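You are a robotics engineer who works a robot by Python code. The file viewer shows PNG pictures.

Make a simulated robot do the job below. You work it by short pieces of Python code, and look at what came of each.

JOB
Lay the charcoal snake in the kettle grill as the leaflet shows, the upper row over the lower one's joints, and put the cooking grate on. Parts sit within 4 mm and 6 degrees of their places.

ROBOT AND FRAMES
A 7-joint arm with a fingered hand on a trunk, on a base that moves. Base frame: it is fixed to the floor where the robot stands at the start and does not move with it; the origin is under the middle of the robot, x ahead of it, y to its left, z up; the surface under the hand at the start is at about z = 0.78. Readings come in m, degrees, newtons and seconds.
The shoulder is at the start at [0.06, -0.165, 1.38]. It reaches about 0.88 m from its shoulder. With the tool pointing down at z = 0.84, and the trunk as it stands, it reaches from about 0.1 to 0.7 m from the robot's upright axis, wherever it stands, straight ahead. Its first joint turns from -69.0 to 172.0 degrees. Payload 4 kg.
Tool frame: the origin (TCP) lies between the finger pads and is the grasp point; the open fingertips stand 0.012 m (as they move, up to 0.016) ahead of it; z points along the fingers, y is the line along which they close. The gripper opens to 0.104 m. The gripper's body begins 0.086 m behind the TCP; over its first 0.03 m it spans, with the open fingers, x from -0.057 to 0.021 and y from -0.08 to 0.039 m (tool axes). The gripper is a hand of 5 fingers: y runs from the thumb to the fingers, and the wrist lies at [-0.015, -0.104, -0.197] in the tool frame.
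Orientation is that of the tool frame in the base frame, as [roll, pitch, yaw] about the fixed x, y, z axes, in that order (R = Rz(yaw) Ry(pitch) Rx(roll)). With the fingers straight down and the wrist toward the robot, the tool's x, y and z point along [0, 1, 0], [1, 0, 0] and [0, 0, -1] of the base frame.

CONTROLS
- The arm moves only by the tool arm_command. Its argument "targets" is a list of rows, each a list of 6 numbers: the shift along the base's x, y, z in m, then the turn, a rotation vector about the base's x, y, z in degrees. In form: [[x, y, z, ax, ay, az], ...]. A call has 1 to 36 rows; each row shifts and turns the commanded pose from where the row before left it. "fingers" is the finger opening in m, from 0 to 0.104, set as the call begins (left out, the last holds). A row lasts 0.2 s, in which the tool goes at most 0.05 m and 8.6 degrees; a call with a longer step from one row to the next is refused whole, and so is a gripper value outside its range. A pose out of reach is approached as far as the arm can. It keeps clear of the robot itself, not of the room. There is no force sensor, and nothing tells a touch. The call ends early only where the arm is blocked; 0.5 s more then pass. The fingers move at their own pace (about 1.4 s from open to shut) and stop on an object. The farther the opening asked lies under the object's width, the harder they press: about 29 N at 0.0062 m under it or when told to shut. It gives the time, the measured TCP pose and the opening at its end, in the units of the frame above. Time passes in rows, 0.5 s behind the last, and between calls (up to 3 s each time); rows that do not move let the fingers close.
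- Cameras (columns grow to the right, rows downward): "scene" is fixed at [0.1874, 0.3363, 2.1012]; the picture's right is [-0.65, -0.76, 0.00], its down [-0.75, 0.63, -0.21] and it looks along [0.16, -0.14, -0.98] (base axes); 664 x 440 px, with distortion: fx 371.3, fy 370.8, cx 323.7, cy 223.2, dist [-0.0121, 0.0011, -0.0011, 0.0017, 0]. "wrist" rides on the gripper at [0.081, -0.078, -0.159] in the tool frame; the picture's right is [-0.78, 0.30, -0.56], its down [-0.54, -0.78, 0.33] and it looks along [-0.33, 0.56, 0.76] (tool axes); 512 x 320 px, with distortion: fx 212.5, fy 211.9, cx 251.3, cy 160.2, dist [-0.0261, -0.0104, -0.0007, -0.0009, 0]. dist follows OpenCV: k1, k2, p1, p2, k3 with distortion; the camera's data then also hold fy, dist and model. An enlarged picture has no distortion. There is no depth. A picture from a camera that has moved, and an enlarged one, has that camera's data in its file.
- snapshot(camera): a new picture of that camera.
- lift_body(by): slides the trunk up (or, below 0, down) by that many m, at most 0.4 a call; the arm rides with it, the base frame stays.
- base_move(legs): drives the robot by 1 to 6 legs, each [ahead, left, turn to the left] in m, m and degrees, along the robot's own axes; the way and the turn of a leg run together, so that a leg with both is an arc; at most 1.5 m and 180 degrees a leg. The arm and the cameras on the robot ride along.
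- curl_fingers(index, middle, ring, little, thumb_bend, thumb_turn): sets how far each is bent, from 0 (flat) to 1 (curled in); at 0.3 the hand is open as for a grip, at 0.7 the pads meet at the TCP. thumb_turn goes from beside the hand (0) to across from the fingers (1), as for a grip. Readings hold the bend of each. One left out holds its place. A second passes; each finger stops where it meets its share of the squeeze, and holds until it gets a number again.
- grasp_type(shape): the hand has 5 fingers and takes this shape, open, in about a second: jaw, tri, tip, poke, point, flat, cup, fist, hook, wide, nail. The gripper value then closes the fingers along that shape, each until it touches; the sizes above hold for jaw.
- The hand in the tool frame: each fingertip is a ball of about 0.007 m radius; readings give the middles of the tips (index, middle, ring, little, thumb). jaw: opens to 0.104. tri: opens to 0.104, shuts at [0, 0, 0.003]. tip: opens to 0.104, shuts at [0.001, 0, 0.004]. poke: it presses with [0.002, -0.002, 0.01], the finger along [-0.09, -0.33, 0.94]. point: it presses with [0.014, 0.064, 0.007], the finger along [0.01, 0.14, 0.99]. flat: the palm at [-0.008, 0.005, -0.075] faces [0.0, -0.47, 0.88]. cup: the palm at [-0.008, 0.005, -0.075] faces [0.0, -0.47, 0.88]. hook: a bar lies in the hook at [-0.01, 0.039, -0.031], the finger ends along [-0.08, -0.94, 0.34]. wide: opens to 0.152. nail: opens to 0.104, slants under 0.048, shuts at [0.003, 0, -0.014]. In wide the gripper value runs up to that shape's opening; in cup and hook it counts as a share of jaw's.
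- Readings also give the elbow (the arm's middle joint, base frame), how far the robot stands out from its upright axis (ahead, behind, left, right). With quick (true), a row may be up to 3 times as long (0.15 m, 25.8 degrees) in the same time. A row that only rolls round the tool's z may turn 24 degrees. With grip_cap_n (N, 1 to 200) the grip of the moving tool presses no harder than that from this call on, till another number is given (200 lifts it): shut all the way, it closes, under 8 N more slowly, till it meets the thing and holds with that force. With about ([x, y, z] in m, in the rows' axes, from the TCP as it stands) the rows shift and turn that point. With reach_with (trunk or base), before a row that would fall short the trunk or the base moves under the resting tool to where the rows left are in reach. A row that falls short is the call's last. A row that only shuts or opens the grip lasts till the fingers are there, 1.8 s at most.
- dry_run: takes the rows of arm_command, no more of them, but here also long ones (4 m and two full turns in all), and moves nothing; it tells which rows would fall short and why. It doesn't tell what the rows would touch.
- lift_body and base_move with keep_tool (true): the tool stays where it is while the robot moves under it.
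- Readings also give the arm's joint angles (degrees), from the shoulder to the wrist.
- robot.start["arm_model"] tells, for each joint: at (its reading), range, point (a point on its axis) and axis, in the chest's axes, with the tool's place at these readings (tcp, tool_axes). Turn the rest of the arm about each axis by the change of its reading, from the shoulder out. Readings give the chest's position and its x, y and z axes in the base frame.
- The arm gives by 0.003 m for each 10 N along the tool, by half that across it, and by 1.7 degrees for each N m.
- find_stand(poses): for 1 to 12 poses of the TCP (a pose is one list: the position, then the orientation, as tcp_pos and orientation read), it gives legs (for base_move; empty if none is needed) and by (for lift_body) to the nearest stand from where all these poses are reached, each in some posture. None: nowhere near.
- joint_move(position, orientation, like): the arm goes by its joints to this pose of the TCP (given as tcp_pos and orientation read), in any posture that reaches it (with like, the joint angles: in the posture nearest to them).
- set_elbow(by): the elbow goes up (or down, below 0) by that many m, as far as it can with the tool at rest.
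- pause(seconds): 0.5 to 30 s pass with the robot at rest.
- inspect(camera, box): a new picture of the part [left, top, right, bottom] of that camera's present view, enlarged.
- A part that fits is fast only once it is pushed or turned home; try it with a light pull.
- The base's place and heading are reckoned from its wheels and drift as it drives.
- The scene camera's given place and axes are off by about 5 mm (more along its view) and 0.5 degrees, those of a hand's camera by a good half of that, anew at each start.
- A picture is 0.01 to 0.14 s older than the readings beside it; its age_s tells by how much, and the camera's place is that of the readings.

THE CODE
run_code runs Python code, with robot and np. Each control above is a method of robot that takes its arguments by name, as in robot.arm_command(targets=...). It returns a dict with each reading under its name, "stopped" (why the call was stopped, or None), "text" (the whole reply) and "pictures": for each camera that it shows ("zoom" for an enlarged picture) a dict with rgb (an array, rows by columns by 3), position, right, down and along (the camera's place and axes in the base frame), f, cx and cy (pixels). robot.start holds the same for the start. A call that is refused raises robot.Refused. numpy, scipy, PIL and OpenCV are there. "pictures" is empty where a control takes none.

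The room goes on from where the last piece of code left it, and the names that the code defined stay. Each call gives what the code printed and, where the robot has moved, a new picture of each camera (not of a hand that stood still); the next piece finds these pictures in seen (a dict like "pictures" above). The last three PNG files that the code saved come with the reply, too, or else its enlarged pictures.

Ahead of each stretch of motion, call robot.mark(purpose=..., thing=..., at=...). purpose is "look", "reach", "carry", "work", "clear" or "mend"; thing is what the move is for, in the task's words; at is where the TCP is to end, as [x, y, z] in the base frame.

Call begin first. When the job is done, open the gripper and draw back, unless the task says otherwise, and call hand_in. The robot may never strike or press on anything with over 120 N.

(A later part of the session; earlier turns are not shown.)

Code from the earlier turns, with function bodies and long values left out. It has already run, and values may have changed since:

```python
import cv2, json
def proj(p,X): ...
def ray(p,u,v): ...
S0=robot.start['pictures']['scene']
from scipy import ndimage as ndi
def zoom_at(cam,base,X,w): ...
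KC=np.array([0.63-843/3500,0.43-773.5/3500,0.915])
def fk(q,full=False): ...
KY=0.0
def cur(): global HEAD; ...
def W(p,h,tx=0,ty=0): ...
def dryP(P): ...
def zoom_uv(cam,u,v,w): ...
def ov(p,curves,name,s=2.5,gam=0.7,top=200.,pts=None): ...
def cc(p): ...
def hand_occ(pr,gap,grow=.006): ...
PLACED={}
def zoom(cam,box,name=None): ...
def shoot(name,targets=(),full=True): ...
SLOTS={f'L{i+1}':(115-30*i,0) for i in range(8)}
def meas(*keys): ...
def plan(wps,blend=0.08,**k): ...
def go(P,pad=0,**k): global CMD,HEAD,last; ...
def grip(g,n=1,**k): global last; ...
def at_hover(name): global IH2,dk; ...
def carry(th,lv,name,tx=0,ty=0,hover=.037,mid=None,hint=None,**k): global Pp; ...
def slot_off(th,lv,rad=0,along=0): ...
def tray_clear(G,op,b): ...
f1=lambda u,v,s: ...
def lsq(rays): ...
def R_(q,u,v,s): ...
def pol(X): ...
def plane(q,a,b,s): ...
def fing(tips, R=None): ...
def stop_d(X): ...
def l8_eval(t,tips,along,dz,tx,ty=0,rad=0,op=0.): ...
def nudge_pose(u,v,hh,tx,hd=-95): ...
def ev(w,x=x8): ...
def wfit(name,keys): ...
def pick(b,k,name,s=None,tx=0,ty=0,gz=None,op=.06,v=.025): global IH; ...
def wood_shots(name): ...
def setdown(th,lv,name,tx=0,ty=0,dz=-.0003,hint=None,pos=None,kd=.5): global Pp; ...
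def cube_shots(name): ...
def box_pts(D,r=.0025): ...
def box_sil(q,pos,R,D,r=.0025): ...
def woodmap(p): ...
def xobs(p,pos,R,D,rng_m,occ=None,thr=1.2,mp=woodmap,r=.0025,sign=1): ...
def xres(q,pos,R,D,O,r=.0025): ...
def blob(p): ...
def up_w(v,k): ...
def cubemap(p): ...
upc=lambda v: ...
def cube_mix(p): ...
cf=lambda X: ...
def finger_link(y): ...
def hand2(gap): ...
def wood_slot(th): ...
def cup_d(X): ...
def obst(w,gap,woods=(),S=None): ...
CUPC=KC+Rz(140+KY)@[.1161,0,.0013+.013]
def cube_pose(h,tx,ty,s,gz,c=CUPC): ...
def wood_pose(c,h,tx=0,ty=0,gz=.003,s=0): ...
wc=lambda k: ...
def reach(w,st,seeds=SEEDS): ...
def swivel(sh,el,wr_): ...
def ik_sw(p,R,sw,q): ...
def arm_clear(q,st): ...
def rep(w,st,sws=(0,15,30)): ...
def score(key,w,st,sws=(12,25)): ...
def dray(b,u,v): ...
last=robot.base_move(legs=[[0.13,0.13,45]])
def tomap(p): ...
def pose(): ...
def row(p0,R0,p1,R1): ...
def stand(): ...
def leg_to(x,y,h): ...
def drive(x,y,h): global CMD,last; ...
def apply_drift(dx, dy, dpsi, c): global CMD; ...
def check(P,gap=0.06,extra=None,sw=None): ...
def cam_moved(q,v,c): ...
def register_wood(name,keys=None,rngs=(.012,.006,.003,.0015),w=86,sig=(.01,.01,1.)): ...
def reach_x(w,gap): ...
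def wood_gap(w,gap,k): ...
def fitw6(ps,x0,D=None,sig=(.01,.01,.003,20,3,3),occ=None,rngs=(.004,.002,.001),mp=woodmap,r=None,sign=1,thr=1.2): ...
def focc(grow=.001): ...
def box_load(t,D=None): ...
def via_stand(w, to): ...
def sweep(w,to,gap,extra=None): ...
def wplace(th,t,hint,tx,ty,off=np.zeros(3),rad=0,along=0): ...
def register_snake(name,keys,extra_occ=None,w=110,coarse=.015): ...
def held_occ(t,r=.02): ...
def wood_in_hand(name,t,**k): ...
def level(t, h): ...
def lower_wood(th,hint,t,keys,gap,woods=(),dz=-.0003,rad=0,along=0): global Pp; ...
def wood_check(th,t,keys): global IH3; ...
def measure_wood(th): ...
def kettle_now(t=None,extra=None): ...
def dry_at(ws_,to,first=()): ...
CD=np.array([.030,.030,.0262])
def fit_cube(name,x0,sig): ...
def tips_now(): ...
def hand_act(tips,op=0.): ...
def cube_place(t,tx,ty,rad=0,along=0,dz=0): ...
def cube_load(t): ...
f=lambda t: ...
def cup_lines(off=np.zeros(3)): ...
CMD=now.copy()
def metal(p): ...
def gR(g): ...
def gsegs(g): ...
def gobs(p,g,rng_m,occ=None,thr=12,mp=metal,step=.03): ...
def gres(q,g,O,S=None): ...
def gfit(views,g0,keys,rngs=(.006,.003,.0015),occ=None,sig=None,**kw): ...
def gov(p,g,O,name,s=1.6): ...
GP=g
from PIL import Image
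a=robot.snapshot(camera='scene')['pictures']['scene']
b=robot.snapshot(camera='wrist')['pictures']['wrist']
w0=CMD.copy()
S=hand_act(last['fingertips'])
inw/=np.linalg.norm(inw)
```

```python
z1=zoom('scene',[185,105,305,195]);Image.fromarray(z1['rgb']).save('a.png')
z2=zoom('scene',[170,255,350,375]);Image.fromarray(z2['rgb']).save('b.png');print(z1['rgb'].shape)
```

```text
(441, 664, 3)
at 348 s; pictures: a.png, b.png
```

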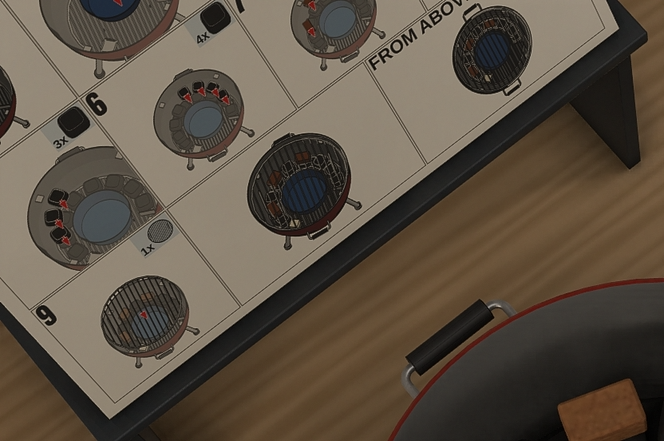

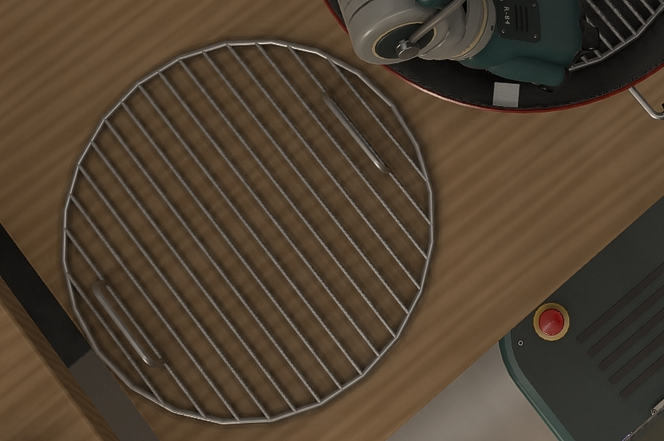

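```python
GC=np.array([GP['x'],GP['y'],0.])
def gposes(h):
    return dict(hov=W(GC+[0,0,.82],h),pick=W(GC+[0,0,.776],h),lift=W(GC+[0,.02,1.07],h),mid=W([.37,.40,1.09],h),over=W([KC[0],KC[1],1.07],h),put=W([KC[0],KC[1],1.015],h))
print('now swivel',swivel(*[fk(np.array(last['joint angles']),True)[3][i] for i in (1,3,5)])[0])
for h in (-90,90):
  for st in [(-.061,.36,-.7,1.30),(-.061,.36,-.7,1.22),(-.07,.445,11,1.29),(-.07,.445,11,1.24),(-.065,.45,20,1.28),(-.065,.45,0,1.25),(-.075,.46,5,1.25)]:
    print(h,st)
    for k,w in gposes(h).items():
        if k in('pick','lift','over','put'): print('   ',k,rep(w,st,(0,20,40,60,80)))
```

```text
now swivel 23.927105653323142
-90 (-0.061, 0.36, -0.7, 1.3)
    pick far0.69
    lift 0.62 -11j2/18 -12j2/22 -15j2/24 -20j2/25 -26j2/26
    over 0.40 -8j6/18 9j6/19 14j3/19 -1j3/19 -14j3/19
    put 0.41 -4j6/14 12j6/14 12j3/14 -3j3/14 -16j3/14
-90 (-0.061, 0.36, -0.7, 1.22)
    pick 0.65 -16j2/4 -18j2/5 -21j2/7 -25j2/9 -36j3/11
    lift 0.62 -15j6/14 -11j2/17 -13j2/18 -17j2/19 -22j2/19
    over 0.40 -14j6/14 3j6/18 17j3/19 1j3/19 -12j3/19
    put 0.40 -10j6/11 7j6/14 15j3/14 -1j3/14 -13j3/14
-90 (-0.07, 0.445, 11, 1.29)
    pick 0.60 15j2/3 11j2/7 4j2/12 -11j3/16 -28j3/19
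    lift 0.52 -10j6/17 3j6/22 14j2/24 6j2/24 -4j2/24
    over 0.36 -7j6/17 11j6/19 -9j3/19 -23j3/19 -34j3/19
    put 0.37 -3j6/14 14j6/14 -6j3/14 -22j3/14 -33j3/14
-90 (-0.07, 0.445, 11, 1.24)
    pick 0.57 11j6/0 14j2/5 7j2/10 -6j3/15 -21j3/19
    lift 0.52 -14j6/15 -1j6/19 11j6/20 8j2/20 -1j2/20
    over 0.36 -10j6/15 8j6/19 -10j3/19 -24j3/19 -35j3/19
    put 0.36 -6j6/12 11j6/14 -8j3/14 -23j3/14 -34j3/14
-90 (-0.065, 0.45, 20, 1.28)
    pick 0.57 14j6/2 23j3/7 7j3/12 -9j3/17 -24j3/20
    lift 0.49 -10j6/17 4j6/21 17j6/23 10j3/23 -3j3/23
    over 0.33 -7j6/17 -10j3/19 -28j3/19 -38j3/19 -46j3/19
    put 0.34 -4j6/13 -1j3/14 -24j3/14 -35j3/14 -44j3/14
-90 (-0.065, 0.45, 0, 1.25)
    pick 0.60 5j2/2 1j2/6 -5j2/10 -13j2/14 -24j3/18
    lift 0.55 -13j6/15 -1j6/20 4j2/22 -2j2/22 -10j2/22
    over 0.38 -9j6/16 8j6/19 5j3/19 -11j3/19 -24j3/19
    put 0.39 -5j6/12 12j6/14 4j3/14 -12j3/14 -24j3/14
-90 (-0.075, 0.46, 5, 1.25)
    pick 0.59 12j6/1 9j2/6 2j2/11 -8j3/15 -23j3/19
    lift 0.53 -13j6/15 -0j6/20 11j2/22 4j2/22 -5j2/22
    over 0.38 -8j6/16 9j6/19 -3j3/19 -18j3/19 -30j3/19
    put 0.38 -5j6/12 12j6/14 -2j3/14 -18j3/14 -30j3/14
90 (-0.061, 0.36, -0.7, 1.3)
    pick 0.57 16j7/-5 17j2/-4 4j3/-2 -11j3/0 -26j3/2
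    lift 0.48 -6j7/18 -3j7/20 10j7/20 11j2/20 -0j2/20
    over 0.42 36j4/18 20j3/19 -6j3/19 -23j3/19 -36j3/19
    put 0.43 38j4/13 23j3/14 -4j3/14 -21j3/14 -34j3/14
90 (-0.061, 0.36, -0.7, 1.22)
    pick 0.53 4j7/-4 2j7/-4 10j3/-3 -4j3/-0 -17j3/2
    lift 0.48 -6j7/13 -1j7/17 13j7/19 14j2/20 4j2/20
    over 0.42 37j4/16 16j3/19 -8j3/19 -24j3/19 -37j3/19
    put 0.42 36j4/12 18j3/14 -7j3/14 -23j3/14 -36j3/14
90 (-0.07, 0.445, 11, 1.29)
    pick 0.51 11j7/-4 1j7/-4 -92j7/-2 -183j7/1 -193j7/3
    lift 0.41 -7j7/17 -5j7/20 9j7/20 1j3/20 -12j3/20
    over 0.43 39j4/17 -29j3/19 -41j3/19 -49j3/19 -58j3/19
    put 0.44 41j4/13 -16j3/14 -35j3/14 -45j3/14 -54j3/14
90 (-0.07, 0.445, 11, 1.24)
    pick 0.48 5j7/-4 -5j7/-4 -46j7/-2 -9j3/0 -22j3/3
    lift 0.41 -7j7/14 -2j7/19 14j7/20 2j3/20 -10j3/20
    over 0.43 17j3/16 -33j3/19 -43j3/19 -51j3/19 -60j3/19
    put 0.43 39j4/12 -28j3/14 -40j3/14 -49j3/14 -57j3/14
90 (-0.065, 0.45, 20, 1.28)
    pick 0.47 -19j7/-4 1j7/-4 -24j5/-2 -77j5/1 -80j5/3
    lift 0.37 -5j7/17 -6j7/20 -17j7/20 -93j7/20 -138j7/20
    over 0.42 -77j7/17 -89j7/19 -106j7/19 -127j7/19 -147j7/19
    put 0.42 -80j7/13 -91j7/14 -108j7/14 -130j7/14 -152j7/14
90 (-0.065, 0.45, 0, 1.25)
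    pick 0.50 13j7/-4 9j7/-5 7j3/-2 -23j7/0 -24j7/3
    lift 0.43 -2j7/15 3j7/19 20j7/20 9j3/20 -3j3/20
    over 0.45 41j6/17 6j3/19 -18j3/19 -34j3/19 -46j3/19
    put 0.45 44j4/12 12j3/14 -15j3/14 -31j3/14 -44j3/14
90 (-0.075, 0.46, 5, 1.25)
    pick 0.50 13j7/-4 9j7/-5 7j3/-2 -18j7/0 -22j3/3
    lift 0.42 -2j7/15 3j7/20 20j3/20 5j3/20 -8j3/20
    over 0.46 39j6/17 -7j3/19 -28j3/19 -41j3/19 -52j3/19
    put 0.46 43j6/12 1j3/14 -24j3/14 -38j3/14 -50j3/14
at 348 s; pictures: none, as the robot has not moved
```

```python
def exitw(dz,din): w=w0.copy();w[:3]+=inw*din+[0,0,dz];return w
P=plan([exitw(.016,.0005),exitw(.05,.005),exitw(.085,.009)],blend=.015,v=.018,v0=.4,vend=.5)
print(len(P),dryP(P),[min(obst(w,0,(100,40,-20),S).values()) for w in P])
robot.mark(purpose='clear',thing='lighter cube',at=[float(x) for x in P[-1][:3]])
go(P)
print(CD,CUPC)
```

```text
7 ok [1.6, 6.3, 7.9, 16.0, 21.2, 27.2, 31.4]
t 350.1 pose [   0.3043    0.2805    1.0306 -126.38      3.6955   -9.0433] gap 0.034 q [ 102   25 -117  110  -65   93   21] err [ 0.9  0.9  2.9 -0.2 -0.3 -0. ] 6 rows 
[0.03   0.03   0.0262] [0.3016 0.2841 0.932 ]
at 350 s; pictures: scene, wrist
```

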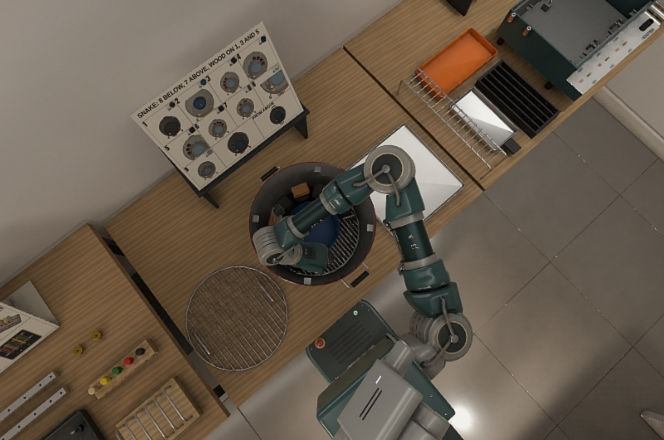

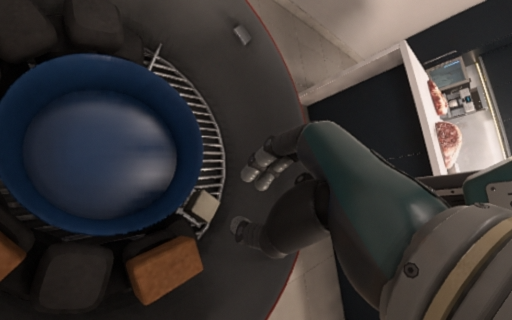

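```python
d=shoot('cubeout',[('c',CUPC,90)]);hz=d['z']['c'];q=cc(hz)
x0=np.r_[CUPC,140+KY,0,0]
x,m,n=fitw6([hz],x0,D=CD,sig=(.01,.01,.0005,10,10,10),occ=focc(),rngs=(.004,.002,.001),mp=cube_mix,r=.002,sign=0,thr=2.)
print((x-x0)*[1e3,1e3,1e3,1,1,1],m,n)
ov(q,cup_lines(),'a.png',2,.6,140.)
```

```text
[-1.6513 -1.7393  0.28   -0.1634 -0.3095 -0.4033] 0.04 90
at 350 s; pictures: o.png, a.png
```

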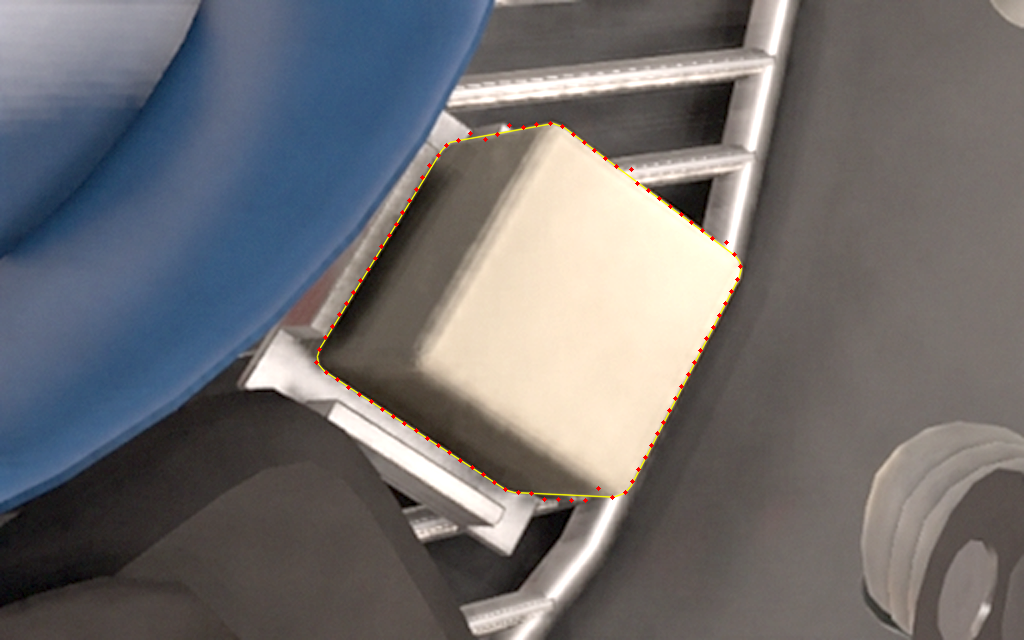

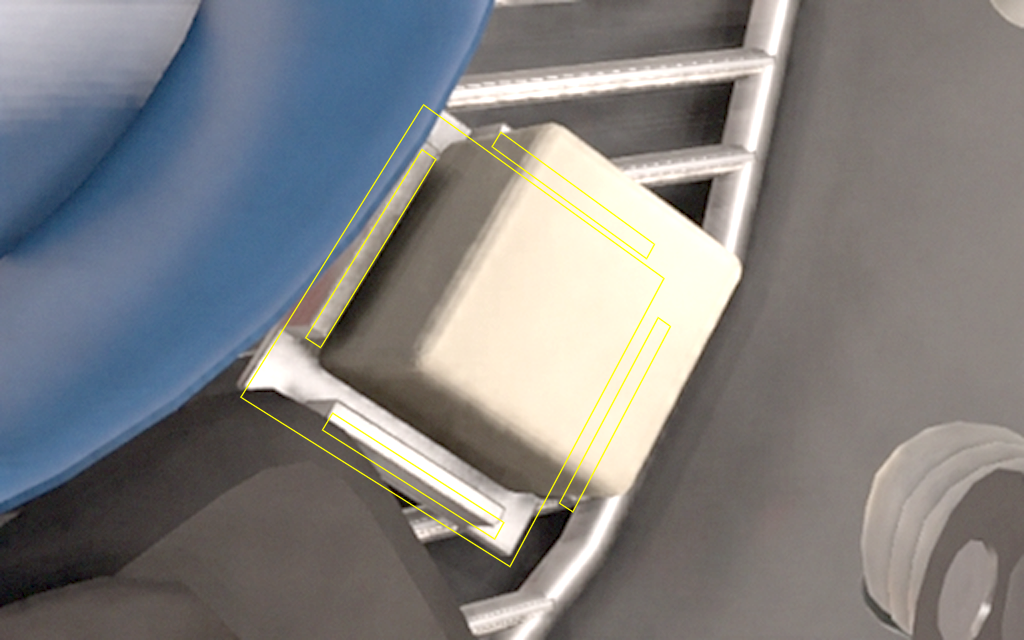

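```python
PG=(-.07,.445,11.)
wh=W(GC+[0,0,1.10],-90);wv=via_stand(wh,PG);print(wv)
P=plan([exitw(.15,.016)+[0,0,0,6,-1,3],wv],blend=.04,v=.04,v0=.5,vend=.4)
print(len(P),dryP(P),check(P,.034),sweep(wv,PG,.034),leg_to(*PG))
ws=[W(GC+[0,0,z],-90) for z in (1.0,.9,.82,.776)]+[W(GC+[0,0,.88],-90),W(GC+[0,.02,.97],-90),W(GC+[0,.02,1.08],-90),W([.37,.4,1.09],-90),W([KC[0],KC[1],1.08],-90),W([KC[0],KC[1],1.015],-90)]
print(dry_at(ws,PG,[wv]))
```

```text
[   0.3796    0.419     1.1    -101.6622    0.        0.    ]
8 ok (0.0395, 0, 0) 0.043 [-0.0011540654180042542, 0.08403801769896664, 11.662215240305056]
ok
at 350 s; pictures: scene, wrist
```

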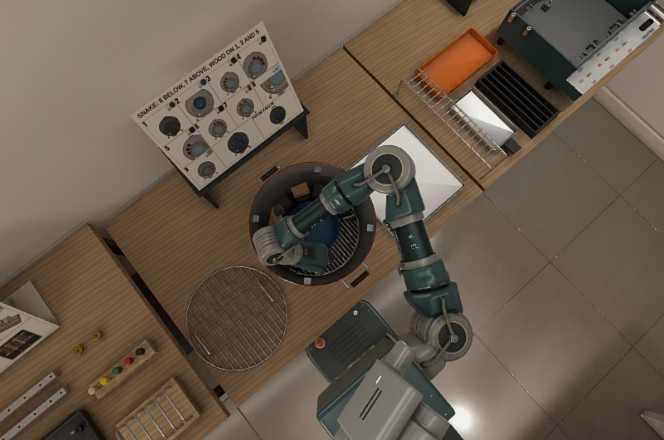

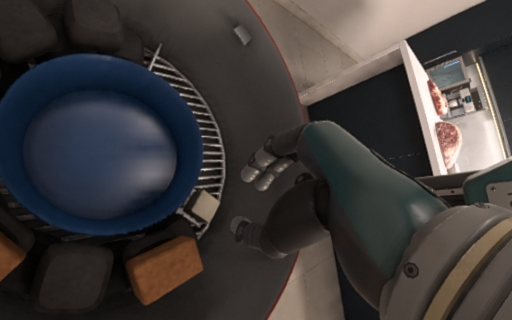

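```python
robot.mark(purpose='reach',thing='cooking grate',at=[float(GC[0]),float(GC[1]),.776])
go(P)
drive(*PG)
last=robot.grasp_type(shape='nail');print(last['text'])
```

```text
t 351.9 pose [   0.3784    0.4211    1.1031 -101.8696   -0.1734   -0.2328] gap 0.034 q [ 106   -3 -108   86  -69  110    4] err [-1.2  2.   3.1 -0.2 -0.2 -0.2] 7 rows 
t 353.5 stand [-0.071  0.437 11.438  1.304] tcp [  0.348   0.596   1.103 -89.699  -0.098  -0.052] gap 0.034 
clock: 354.4
tcp_pos: [0.3461, 0.5914, 1.1029]
orientation: [179.9, 0.1, 0.1]
finger_gap: 0.0911
shape: nail
bend: [0.32, 0.91, 0.95, 0.96, 0.34, 0.98]
fingertips: [[-0.0002, 0.0572, 0.0017], [-0.0091, -0.004, -0.0427], [-0.0243, -0.0072, -0.0562], [-0.0369, -0.0077, -0.0616], [0.0001, -0.0583, 0.0014]]
joint angles: [105.8, -3.1, -108.5, 85.4, -69.2, 109.8, 4.4]
elbow: [0.3314, 0.3886, 1.3929]
trunk travel left (down, up): [-0.798, 0.112]
robot x, y, heading: [-0.0724, 0.4347, 11.2]
stands out: [0.49, 0.24, 0.24, 0.24]
chest position: [-0.0685, 0.4379, 1.3037]
chest axes: [[0.981, 0.1938, -0.0028], [-0.1938, 0.981, 0.0004], [0.0029, 0.0001, 1.0]]
at 355 s; pictures: scene, wrist
```

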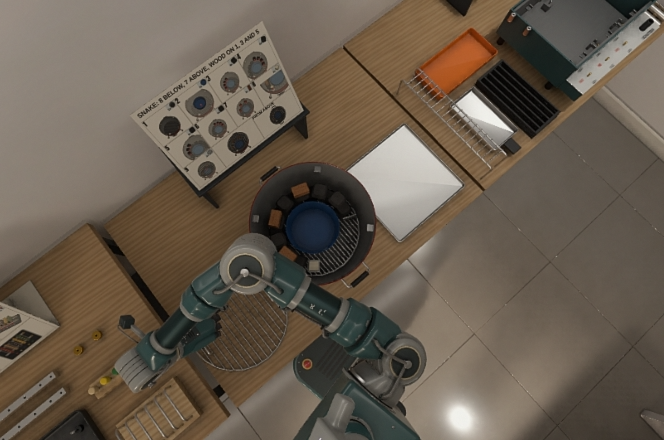

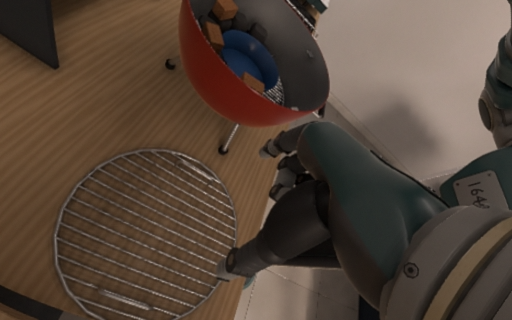

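```python
zk=zoom_at('scene',S0,KC+[0,0,.04],170);Image.fromarray((255*np.clip(cv2.resize(zk['rgb'],None,fx=2,fy=2,interpolation=cv2.INTER_CUBIC)/170.,0,1)**.6).astype(np.uint8)).save('k.png')
z=zoom_at('scene',S0,CUPC,42);x0=np.r_[CUPC,140+KY,0,0]
x,m,n=fitw6([z],x0,D=CD,sig=(.01,.01,.0003,10,.5,.5),rngs=(.004,.002,.001),mp=cube_mix,r=.002,sign=0,thr=2.)
print('cube',(x-x0)*[1e3,1e3,1e3,1,1,1],m,n)
print(SLOTS)
```

```text
cube [-0.8696 -3.867   0.0547 -0.1874 -0.1102  1.2619] 0.11 89
{'L1': (115, 0), 'L2': (85, 0), 'L3': (55, 0), 'L4': (25, 0), 'L5': (-5, 0), 'L6': (-35, 0), 'L7': (-65, 0), 'L8': (-95, 0), 'U1': (100, 1), 'U2': (70, 1), 'U3': (40, 1), 'U4': (10, 1), 'U5': (-20, 1), 'U6': (-50, 1), 'U7': (-80, 1)}
at 358 s; pictures: k.png, o.png
```

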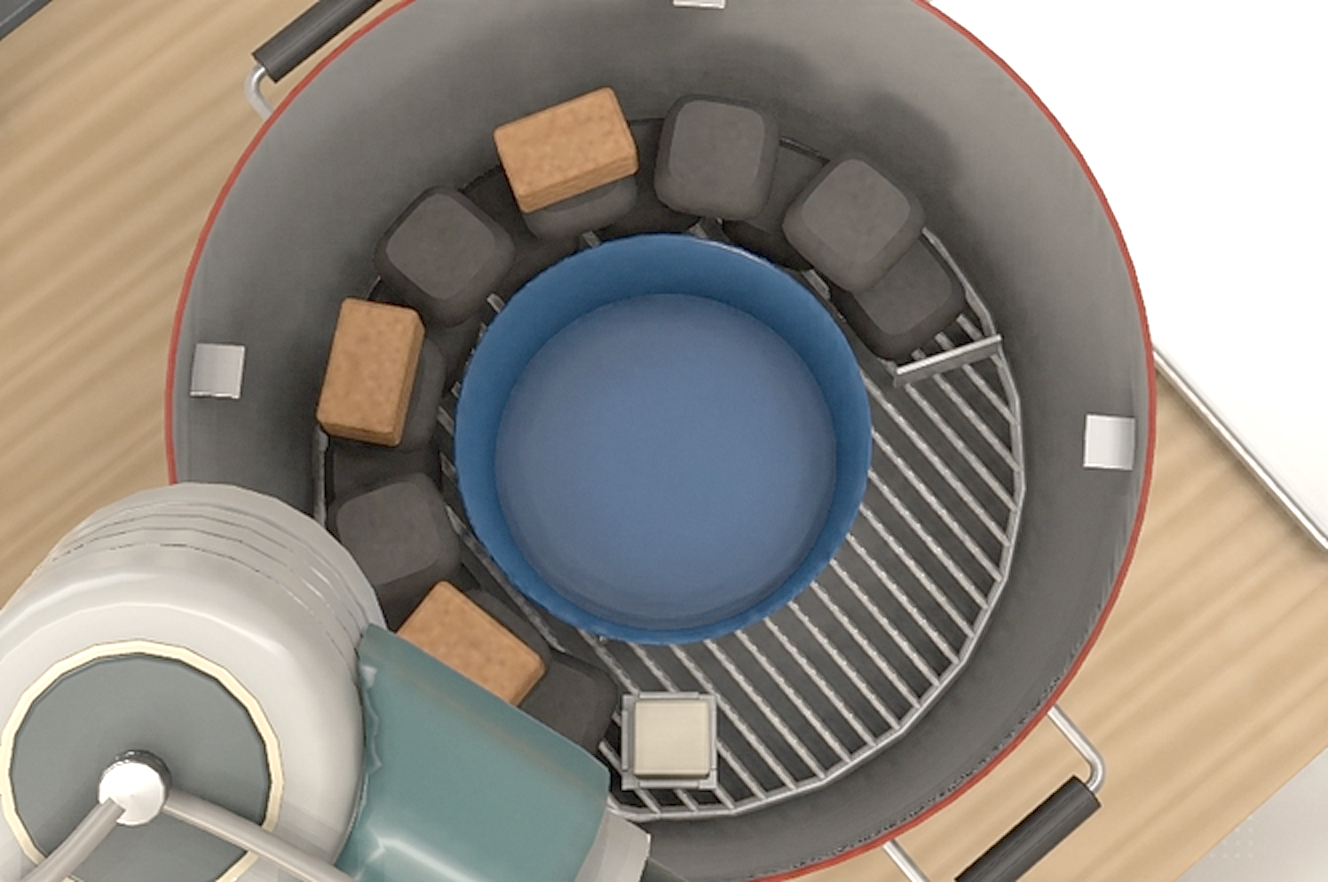

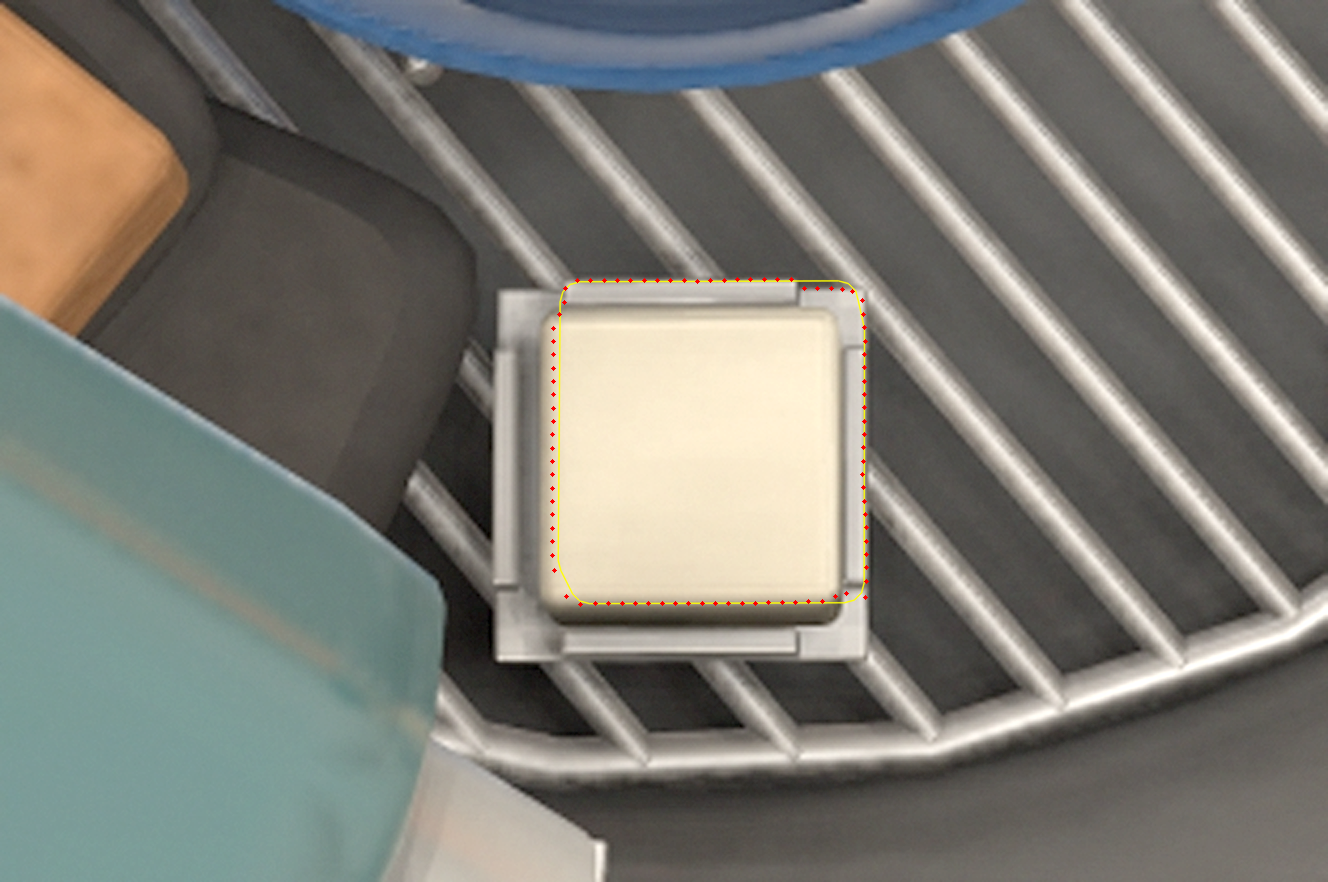

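```python
def gviews(g,pts=((0,0),(.12,0),(-.12,0),(0,.12),(0,-.12)),w=130):
    c=np.array([g['x'],g['y'],g['z']]);d=shoot('g',[(str(p),c+np.r_[p,0],w) for p in pts]);return list(d['z'].values())
V1=gviews(GP)
occ=hand_occ(pose(),.104,.004)
# coarse search on the ring + bars
def gcoarse(V,g,rg=.012,mp=metal):
    best=(-1e9,);pts=[]
    for k,a,b in gsegs(g):
        n=3 if k=='ring' else 3;pts+= [a+(b-a)*t for t in (np.arange(n)+.5)/n]
    pts=np.array(pts);Ms=[(cc(p),ndi.gaussian_filter(mp(p),2)-ndi.gaussian_filter(mp(p),15)) for p in V]
    for dx in np.arange(-rg,rg+1e-9,.001):
        for dy in np.arange(-rg,rg+1e-9,.001):
            s=sum(ndi.map_coordinates(M,proj(q,pts+[dx,dy,0]).T[::-1],order=1).sum() for q,M in Ms)
            if s>best[0]: best=(s,dx,dy)
    return best
b=gcoarse(V1,GP);print(b)
g0=dict(GP,x=GP['x']+b[1],y=GP['y']+b[2])
g1,m,OO=gfit(V1,g0,('x','y','z','yaw'),(.004,.002,.0015),occ)
print({k:round(float(g1[k]-GP[k])*(1 if k=='yaw' else 1e3),2) for k in('x','y','z','yaw')},m,[len(O) for O in OO])
gov(V1[0],g1,OO[0],'a.png',2)
p0,R0=pose();zt=zoom_uv('wrist',262,205,230);Image.fromarray((255*np.clip(cv2.resize(zt['rgb'],None,fx=2.5,fy=2.5,interpolation=cv2.INTER_CUBIC)/170.,0,1)**.6).astype(np.uint8)).save('b.png')
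```

```text
(np.float64(4251.6290053169305), np.float64(1.0408340855860843e-17), np.float64(0.0010000000000000113))
{'x': 0.42, 'y': 0.72, 'z': -1.21, 'yaw': 0.09} 0.05 [58, 41, 38, 38, 48]
at 363 s; pictures: a.png, b.png
```

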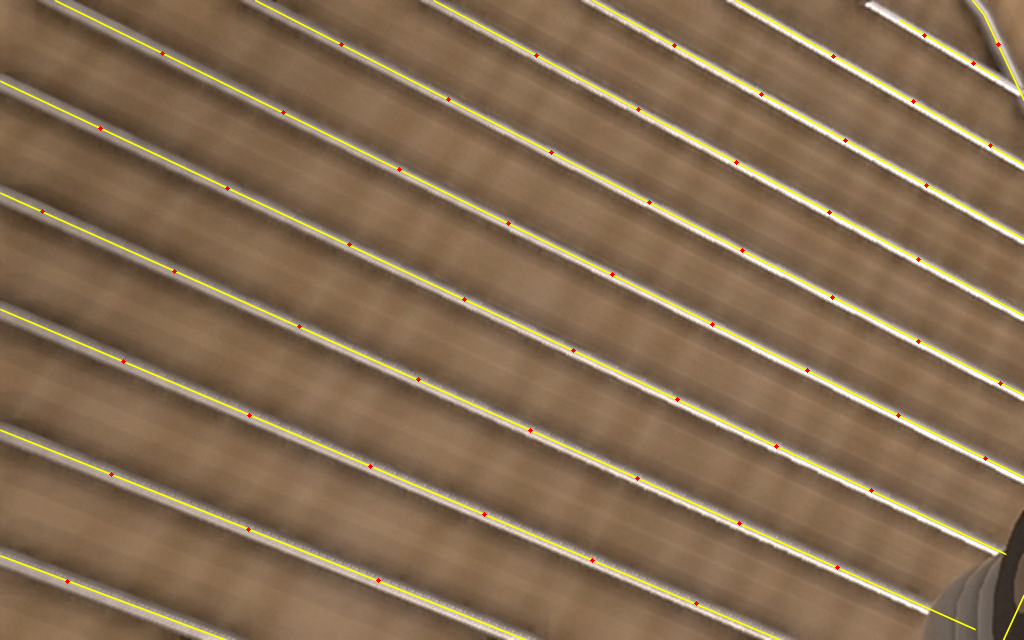

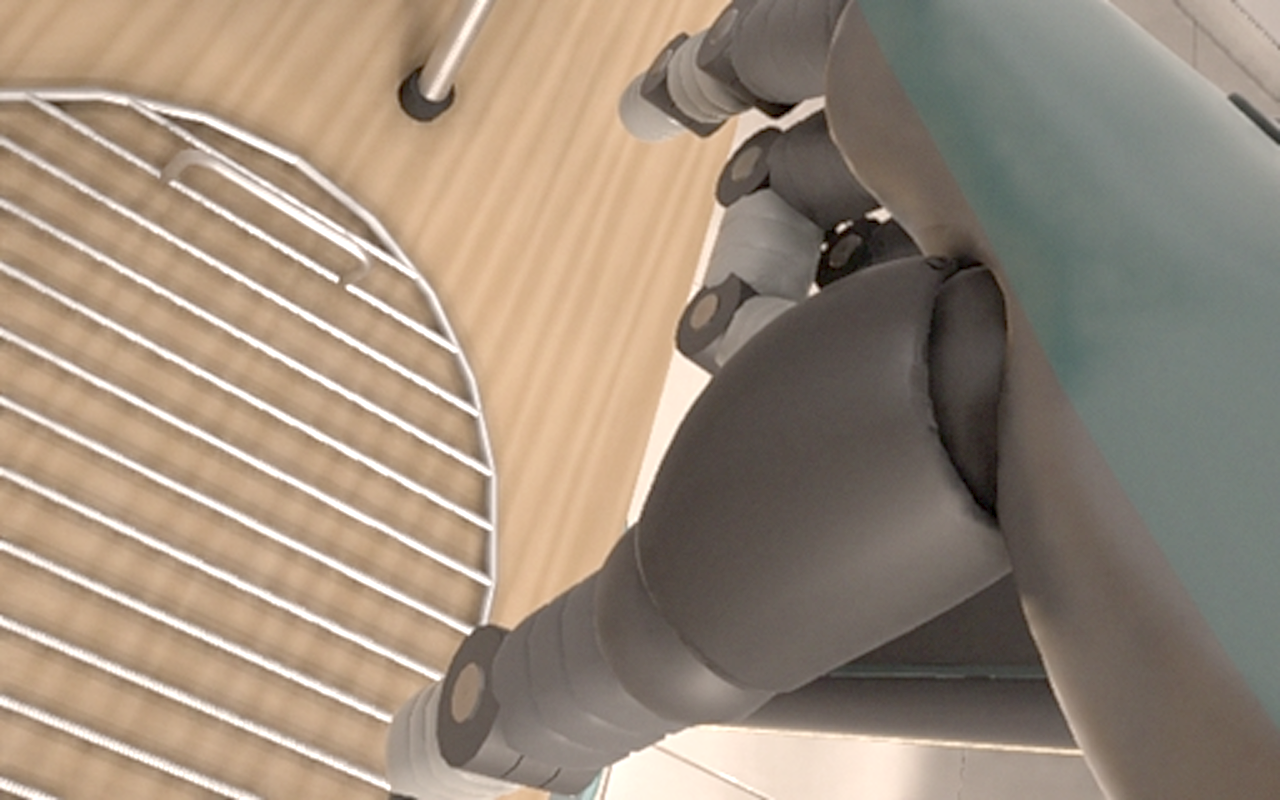

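```python
G1=dict(g1);GC=np.array([G1['x'],G1['y'],0.])
hg=-90+G1['yaw']
def gw(z,dx=0,dy=0): return W(GC+[dx-.003,dy,z],hg)
P=plan([gw(.806)],v=.042,v0=.4,vend=.2);print(len(P),dryP(P),check(P,.05))
go(P,fingers=.008)
print(last['text']);print('swivel',swivel(*[fk(np.array(last['joint angles']),True)[3][i] for i in (1,3,5)])[0],arm_clear(np.array(last['joint angles']),stand()))
```

```text
10 ok (0.0813, 69, 9)
t 368.2 pose [  0.3465   0.5895   0.8056 -89.6761  -0.1186  -0.0975] gap 0.0086 q [  59   -6 -102   61 -117  106   -4] err [-1.1 -1.6 -0.4  0.1 -0.1 -0.1] 9 rows 
clock: 368.2
tcp_pos: [0.3461, 0.5861, 0.8058]
orientation: [179.9, 0.1, 0.1]
finger_gap: 0.0086
shape: nail
bend: [0.74, 0.93, 0.95, 0.96, 0.5, 1.0]
fingertips: [[0.0041, 0.0106, -0.0125], [-0.0086, -0.0042, -0.0465], [-0.0243, -0.0072, -0.0562], [-0.0369, -0.0077, -0.0616], [0.0031, -0.0117, -0.0156]]
joint angles: [59.2, -6.0, -102.4, 60.7, -116.7, 105.7, -4.0]
elbow: [0.2894, 0.3963, 1.1297]
joints allow a turn about the tool's z of: [210.0, -120.0]
trunk travel left (down, up): [-0.798, 0.112]
robot x, y, heading: [-0.0724, 0.4346, 11.2]
stands out: [0.493, 0.24, 0.24, 0.24]
chest position: [-0.0687, 0.4379, 1.3035]
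chest axes: [[0.981, 0.1938, -0.0026], [-0.1938, 0.981, 0.0004], [0.0027, 0.0001, 1.0]]
swivel -8.757119858747087 0.028850069201204392
at 368 s; pictures: scene, wrist
```

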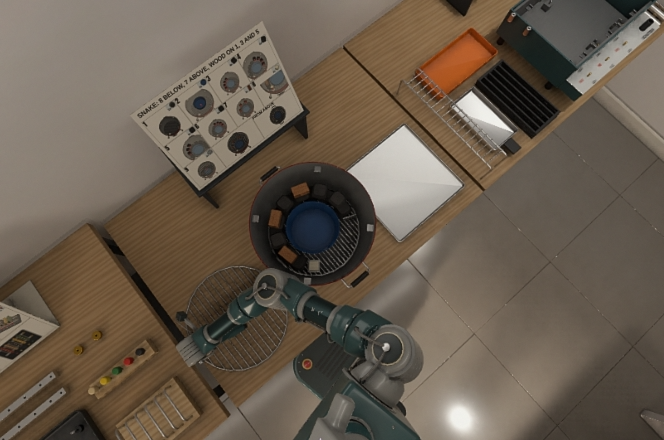

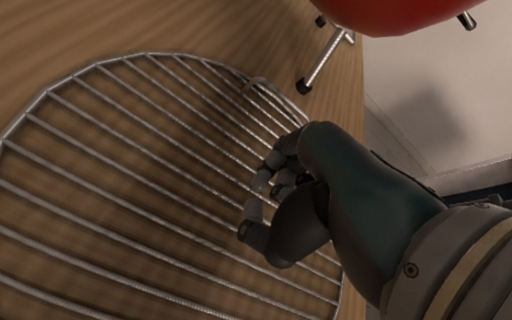

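```python
old={k:v.copy() for k,v in PLACED.items()}
meas('U2','U4','U6','U7','L8','L1')
for th in (100,40,-20): measure_wood(th)
def enh(p,name,s=2.5,top=170.,gam=.6): Image.fromarray((255*np.clip(cv2.resize(p['rgb'],None,fx=s,fy=s,interpolation=cv2.INTER_CUBIC)/top,0,1)**gam).astype(np.uint8)).save(name)
zt=zoom_uv('wrist',262,203,170);enh(zt,'b.png',2.5,120.)
```

```text
U2 radial -0.7 along(+ = toward the start) 1.1 z -0.3 yaw 0.2 tilt -0.2,0.2 res 0.12 n 62,60
U4 radial 1.0 along(+ = toward the start) -0.0 z -0.4 yaw -0.8 tilt 0.2,0.2 res 0.11 n 63,59
U6 radial 1.9 along(+ = toward the start) 0.1 z -0.3 yaw -0.4 tilt 0.2,0.3 res 0.09 n 59,60
U7 radial 0.6 along(+ = toward the start) -0.9 z -0.2 yaw -1.8 tilt 0.9,0.2 res 0.08 n 37,60
L8 radial -0.3 along(+ = toward the start) 1.0 z -0.3 yaw 1.7 tilt -0.0,0.1 res 0.09 n 74,41
L1 radial -0.5 along(+ = toward the start) 1.0 z -0.2 yaw 0.6 tilt 0.2,0.3 res 0.07 n 61,38
wood at 100 radial, along, z [0.1 0.5 0.1] yaw 1.2 0.09 90
wood at 40 radial, along, z [ 0.2 -0.3  0.1] yaw -1.2 0.09 90
wood at -20 radial, along, z [ 1.3 -1.1  0.1] yaw 1.5 0.08 90
at 368 s; pictures: slot.png, o.png, b.png
```

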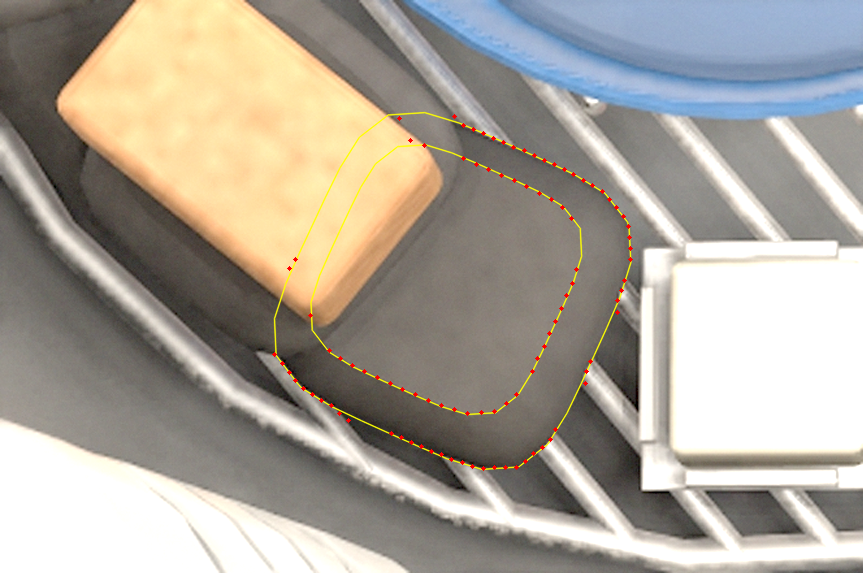

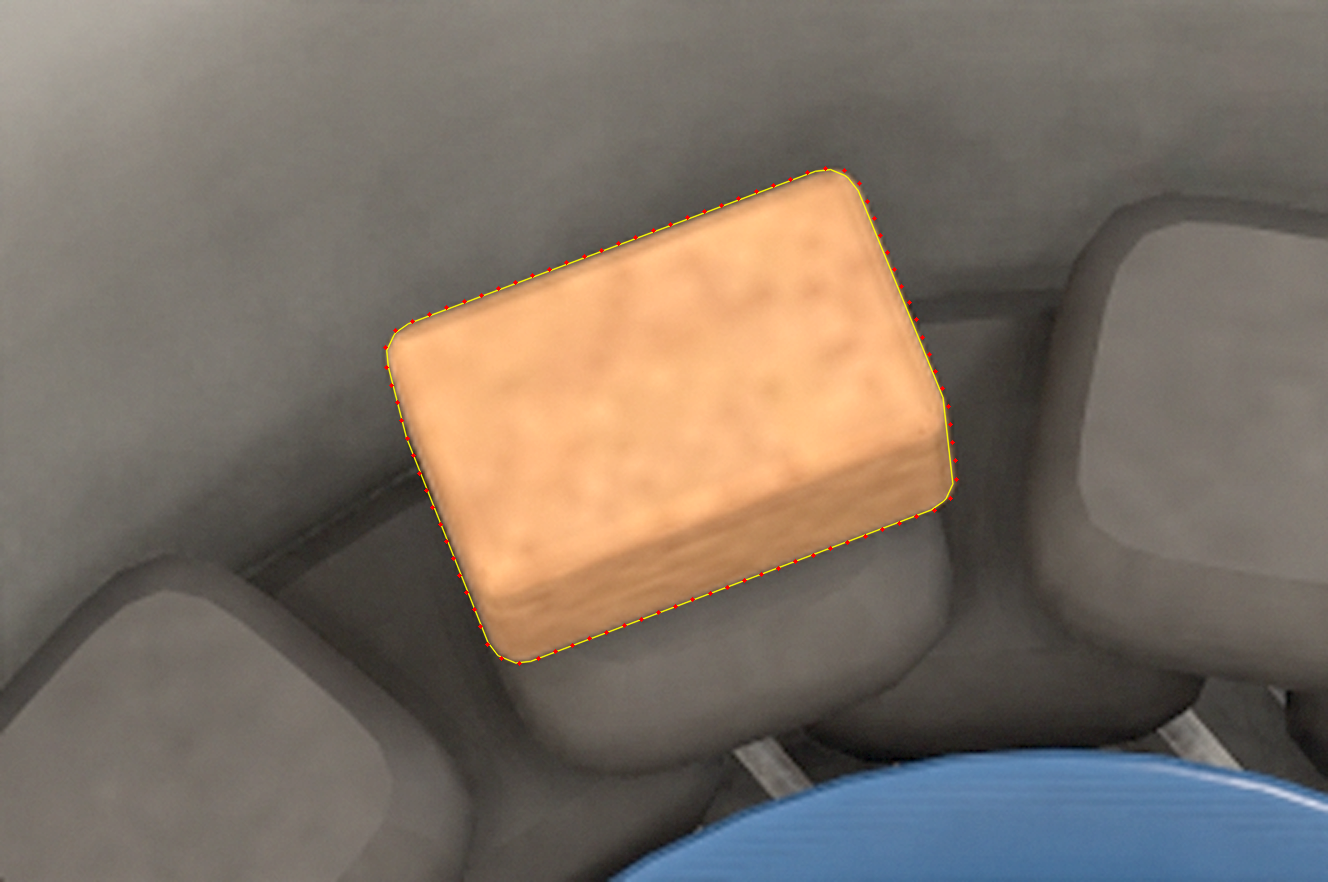

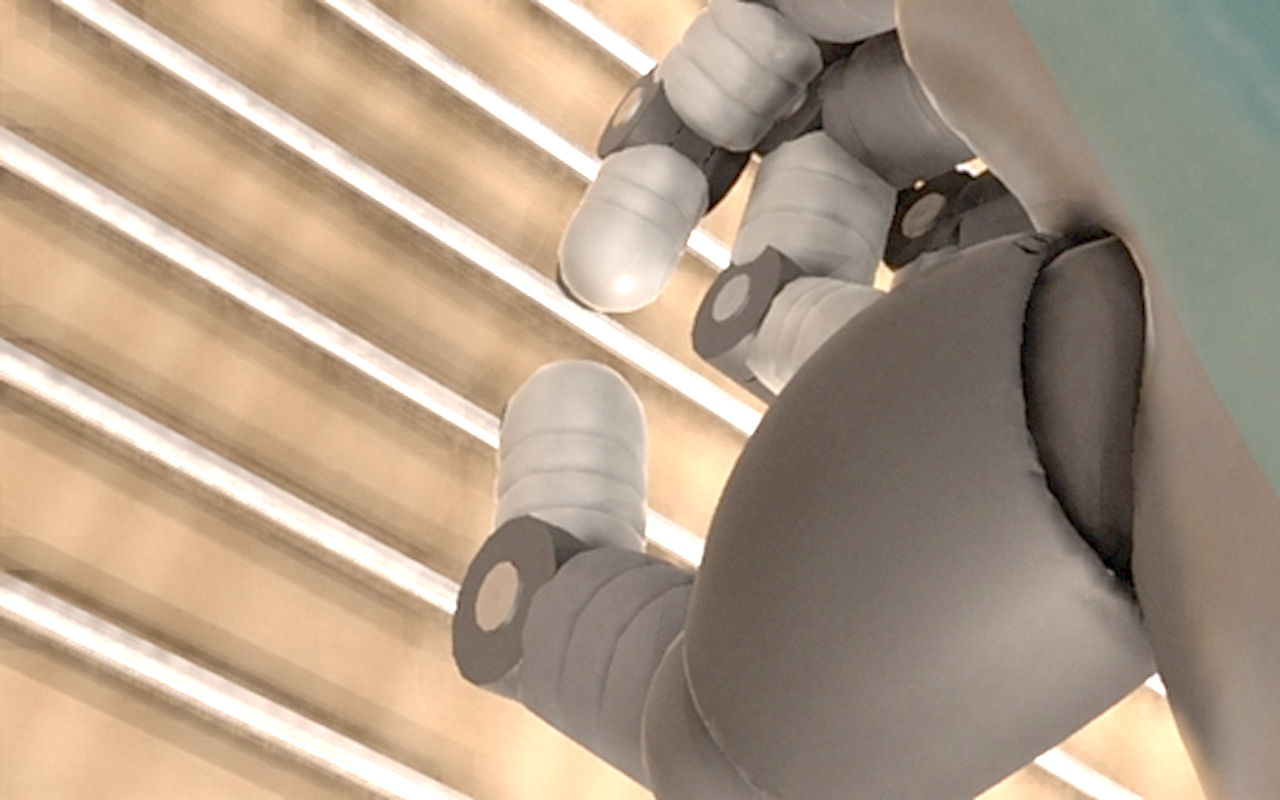

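```python
zn=zoom_uv('wrist',253,197,80);enh(zn,'a.png',2.5,110.)
p0,R0=pose();q=cc(zt)
def on_tool_x(q,u,v,x):
    d=R0.T@ray(q,u,v);o=R0.T@(q['position']-p0);return o+d*(x-o[0])/d[0]
for nm,(u,v) in dict(thumbIP=(497,595),indexDIP=(628,103)).items():
    for x in (.009,.011,.013): print(nm,x,np.round(on_tool_x(q,(u+.5)/2.5-.5,(v+.5)/2.5-.5,x)*1e3,1))
T=np.array(last['fingertips']);print(T[[0,4]],(proj(q,T[[0,4]]@R0.T+p0)+.5)*2.5-.5)
```

```text
thumbIP 0.009 [  9.  -33.2 -22.8]
thumbIP 0.011 [ 11.  -34.4 -26.5]
thumbIP 0.013 [ 13.  -35.6 -30.2]
indexDIP 0.009 [  9.   31.2 -15.4]
indexDIP 0.011 [ 11.   28.2 -19.3]
indexDIP 0.013 [ 13.   25.3 -23.2]
[[ 0.0041  0.0106 -0.0125]
 [ 0.0031 -0.0117 -0.0156]] [[598.7854 267.9144]
 [565.6784 436.339 ]]
at 368 s; pictures: a.png
```

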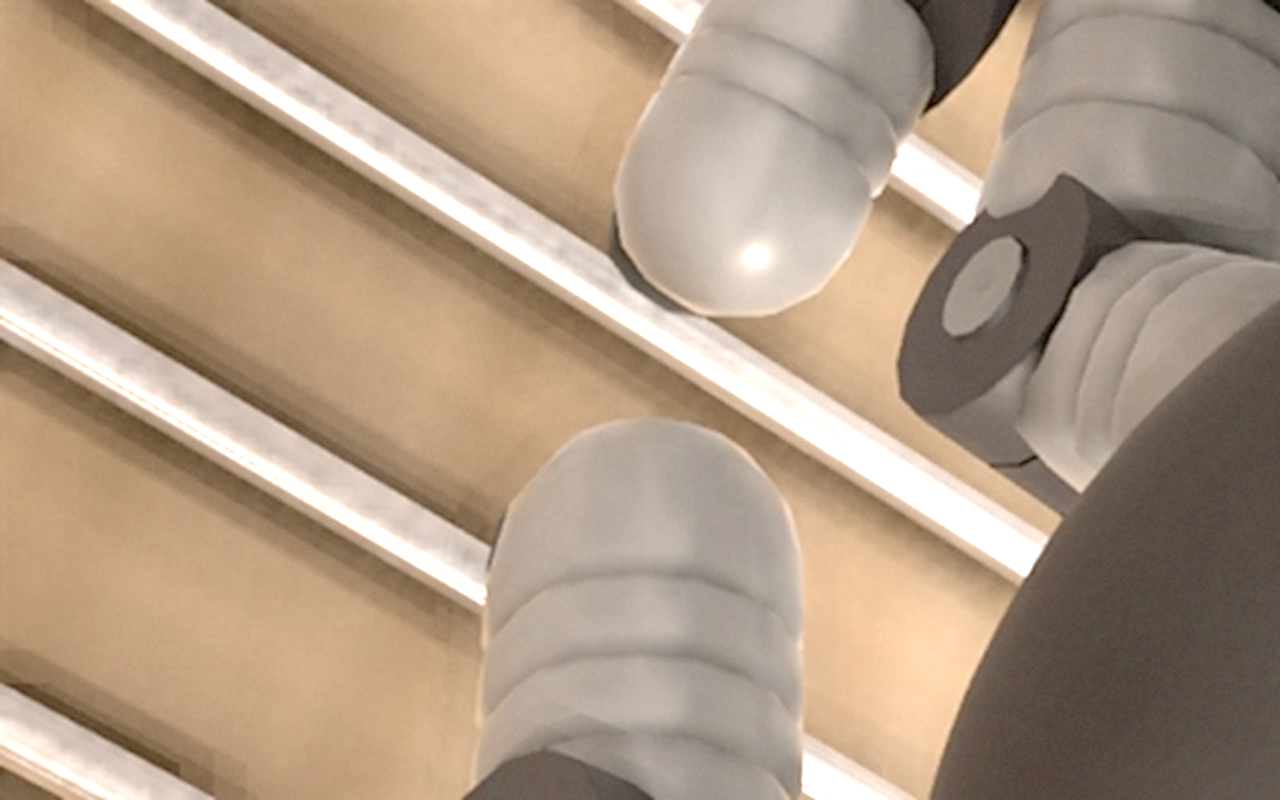

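```python
last=robot.set_elbow(by=.05);print(last['elbow'],last['joint angles'],arm_clear(np.array(last['joint angles']),stand()),cur())
grip(.047);print(last['fingertips'],last['bend'])
zt=zoom_uv('wrist',255,203,190);enh(zt,'b.png',2.5,120.)
```

```text
[0.3045, 0.4199, 1.1722] [68.2, -9.4, -118.2, 60.7, -99.5, 96.1, -0.7] 0.07179136382297208 [  0.3464   0.5899   0.8056 -89.667   -0.1319  -0.0074]
t 370.2 gap 0.0483 err [-1.3 -1.5 -0.5  0.1 -0.1 -0.1] tips [0.0017, 0.0313, -0.0126] [-0.0086, -0.0042, -0.0465] [0.0017, -0.0319, -0.0143] 
[[0.0017, 0.0313, -0.0126], [-0.0086, -0.0042, -0.0465], [-0.0243, -0.0072, -0.0562], [-0.0369, -0.0077, -0.0616], [0.0017, -0.0319, -0.0143]] [0.6, 0.93, 0.95, 0.96, 0.38, 1.0]
at 370 s; pictures: scene, wrist, b.png
```

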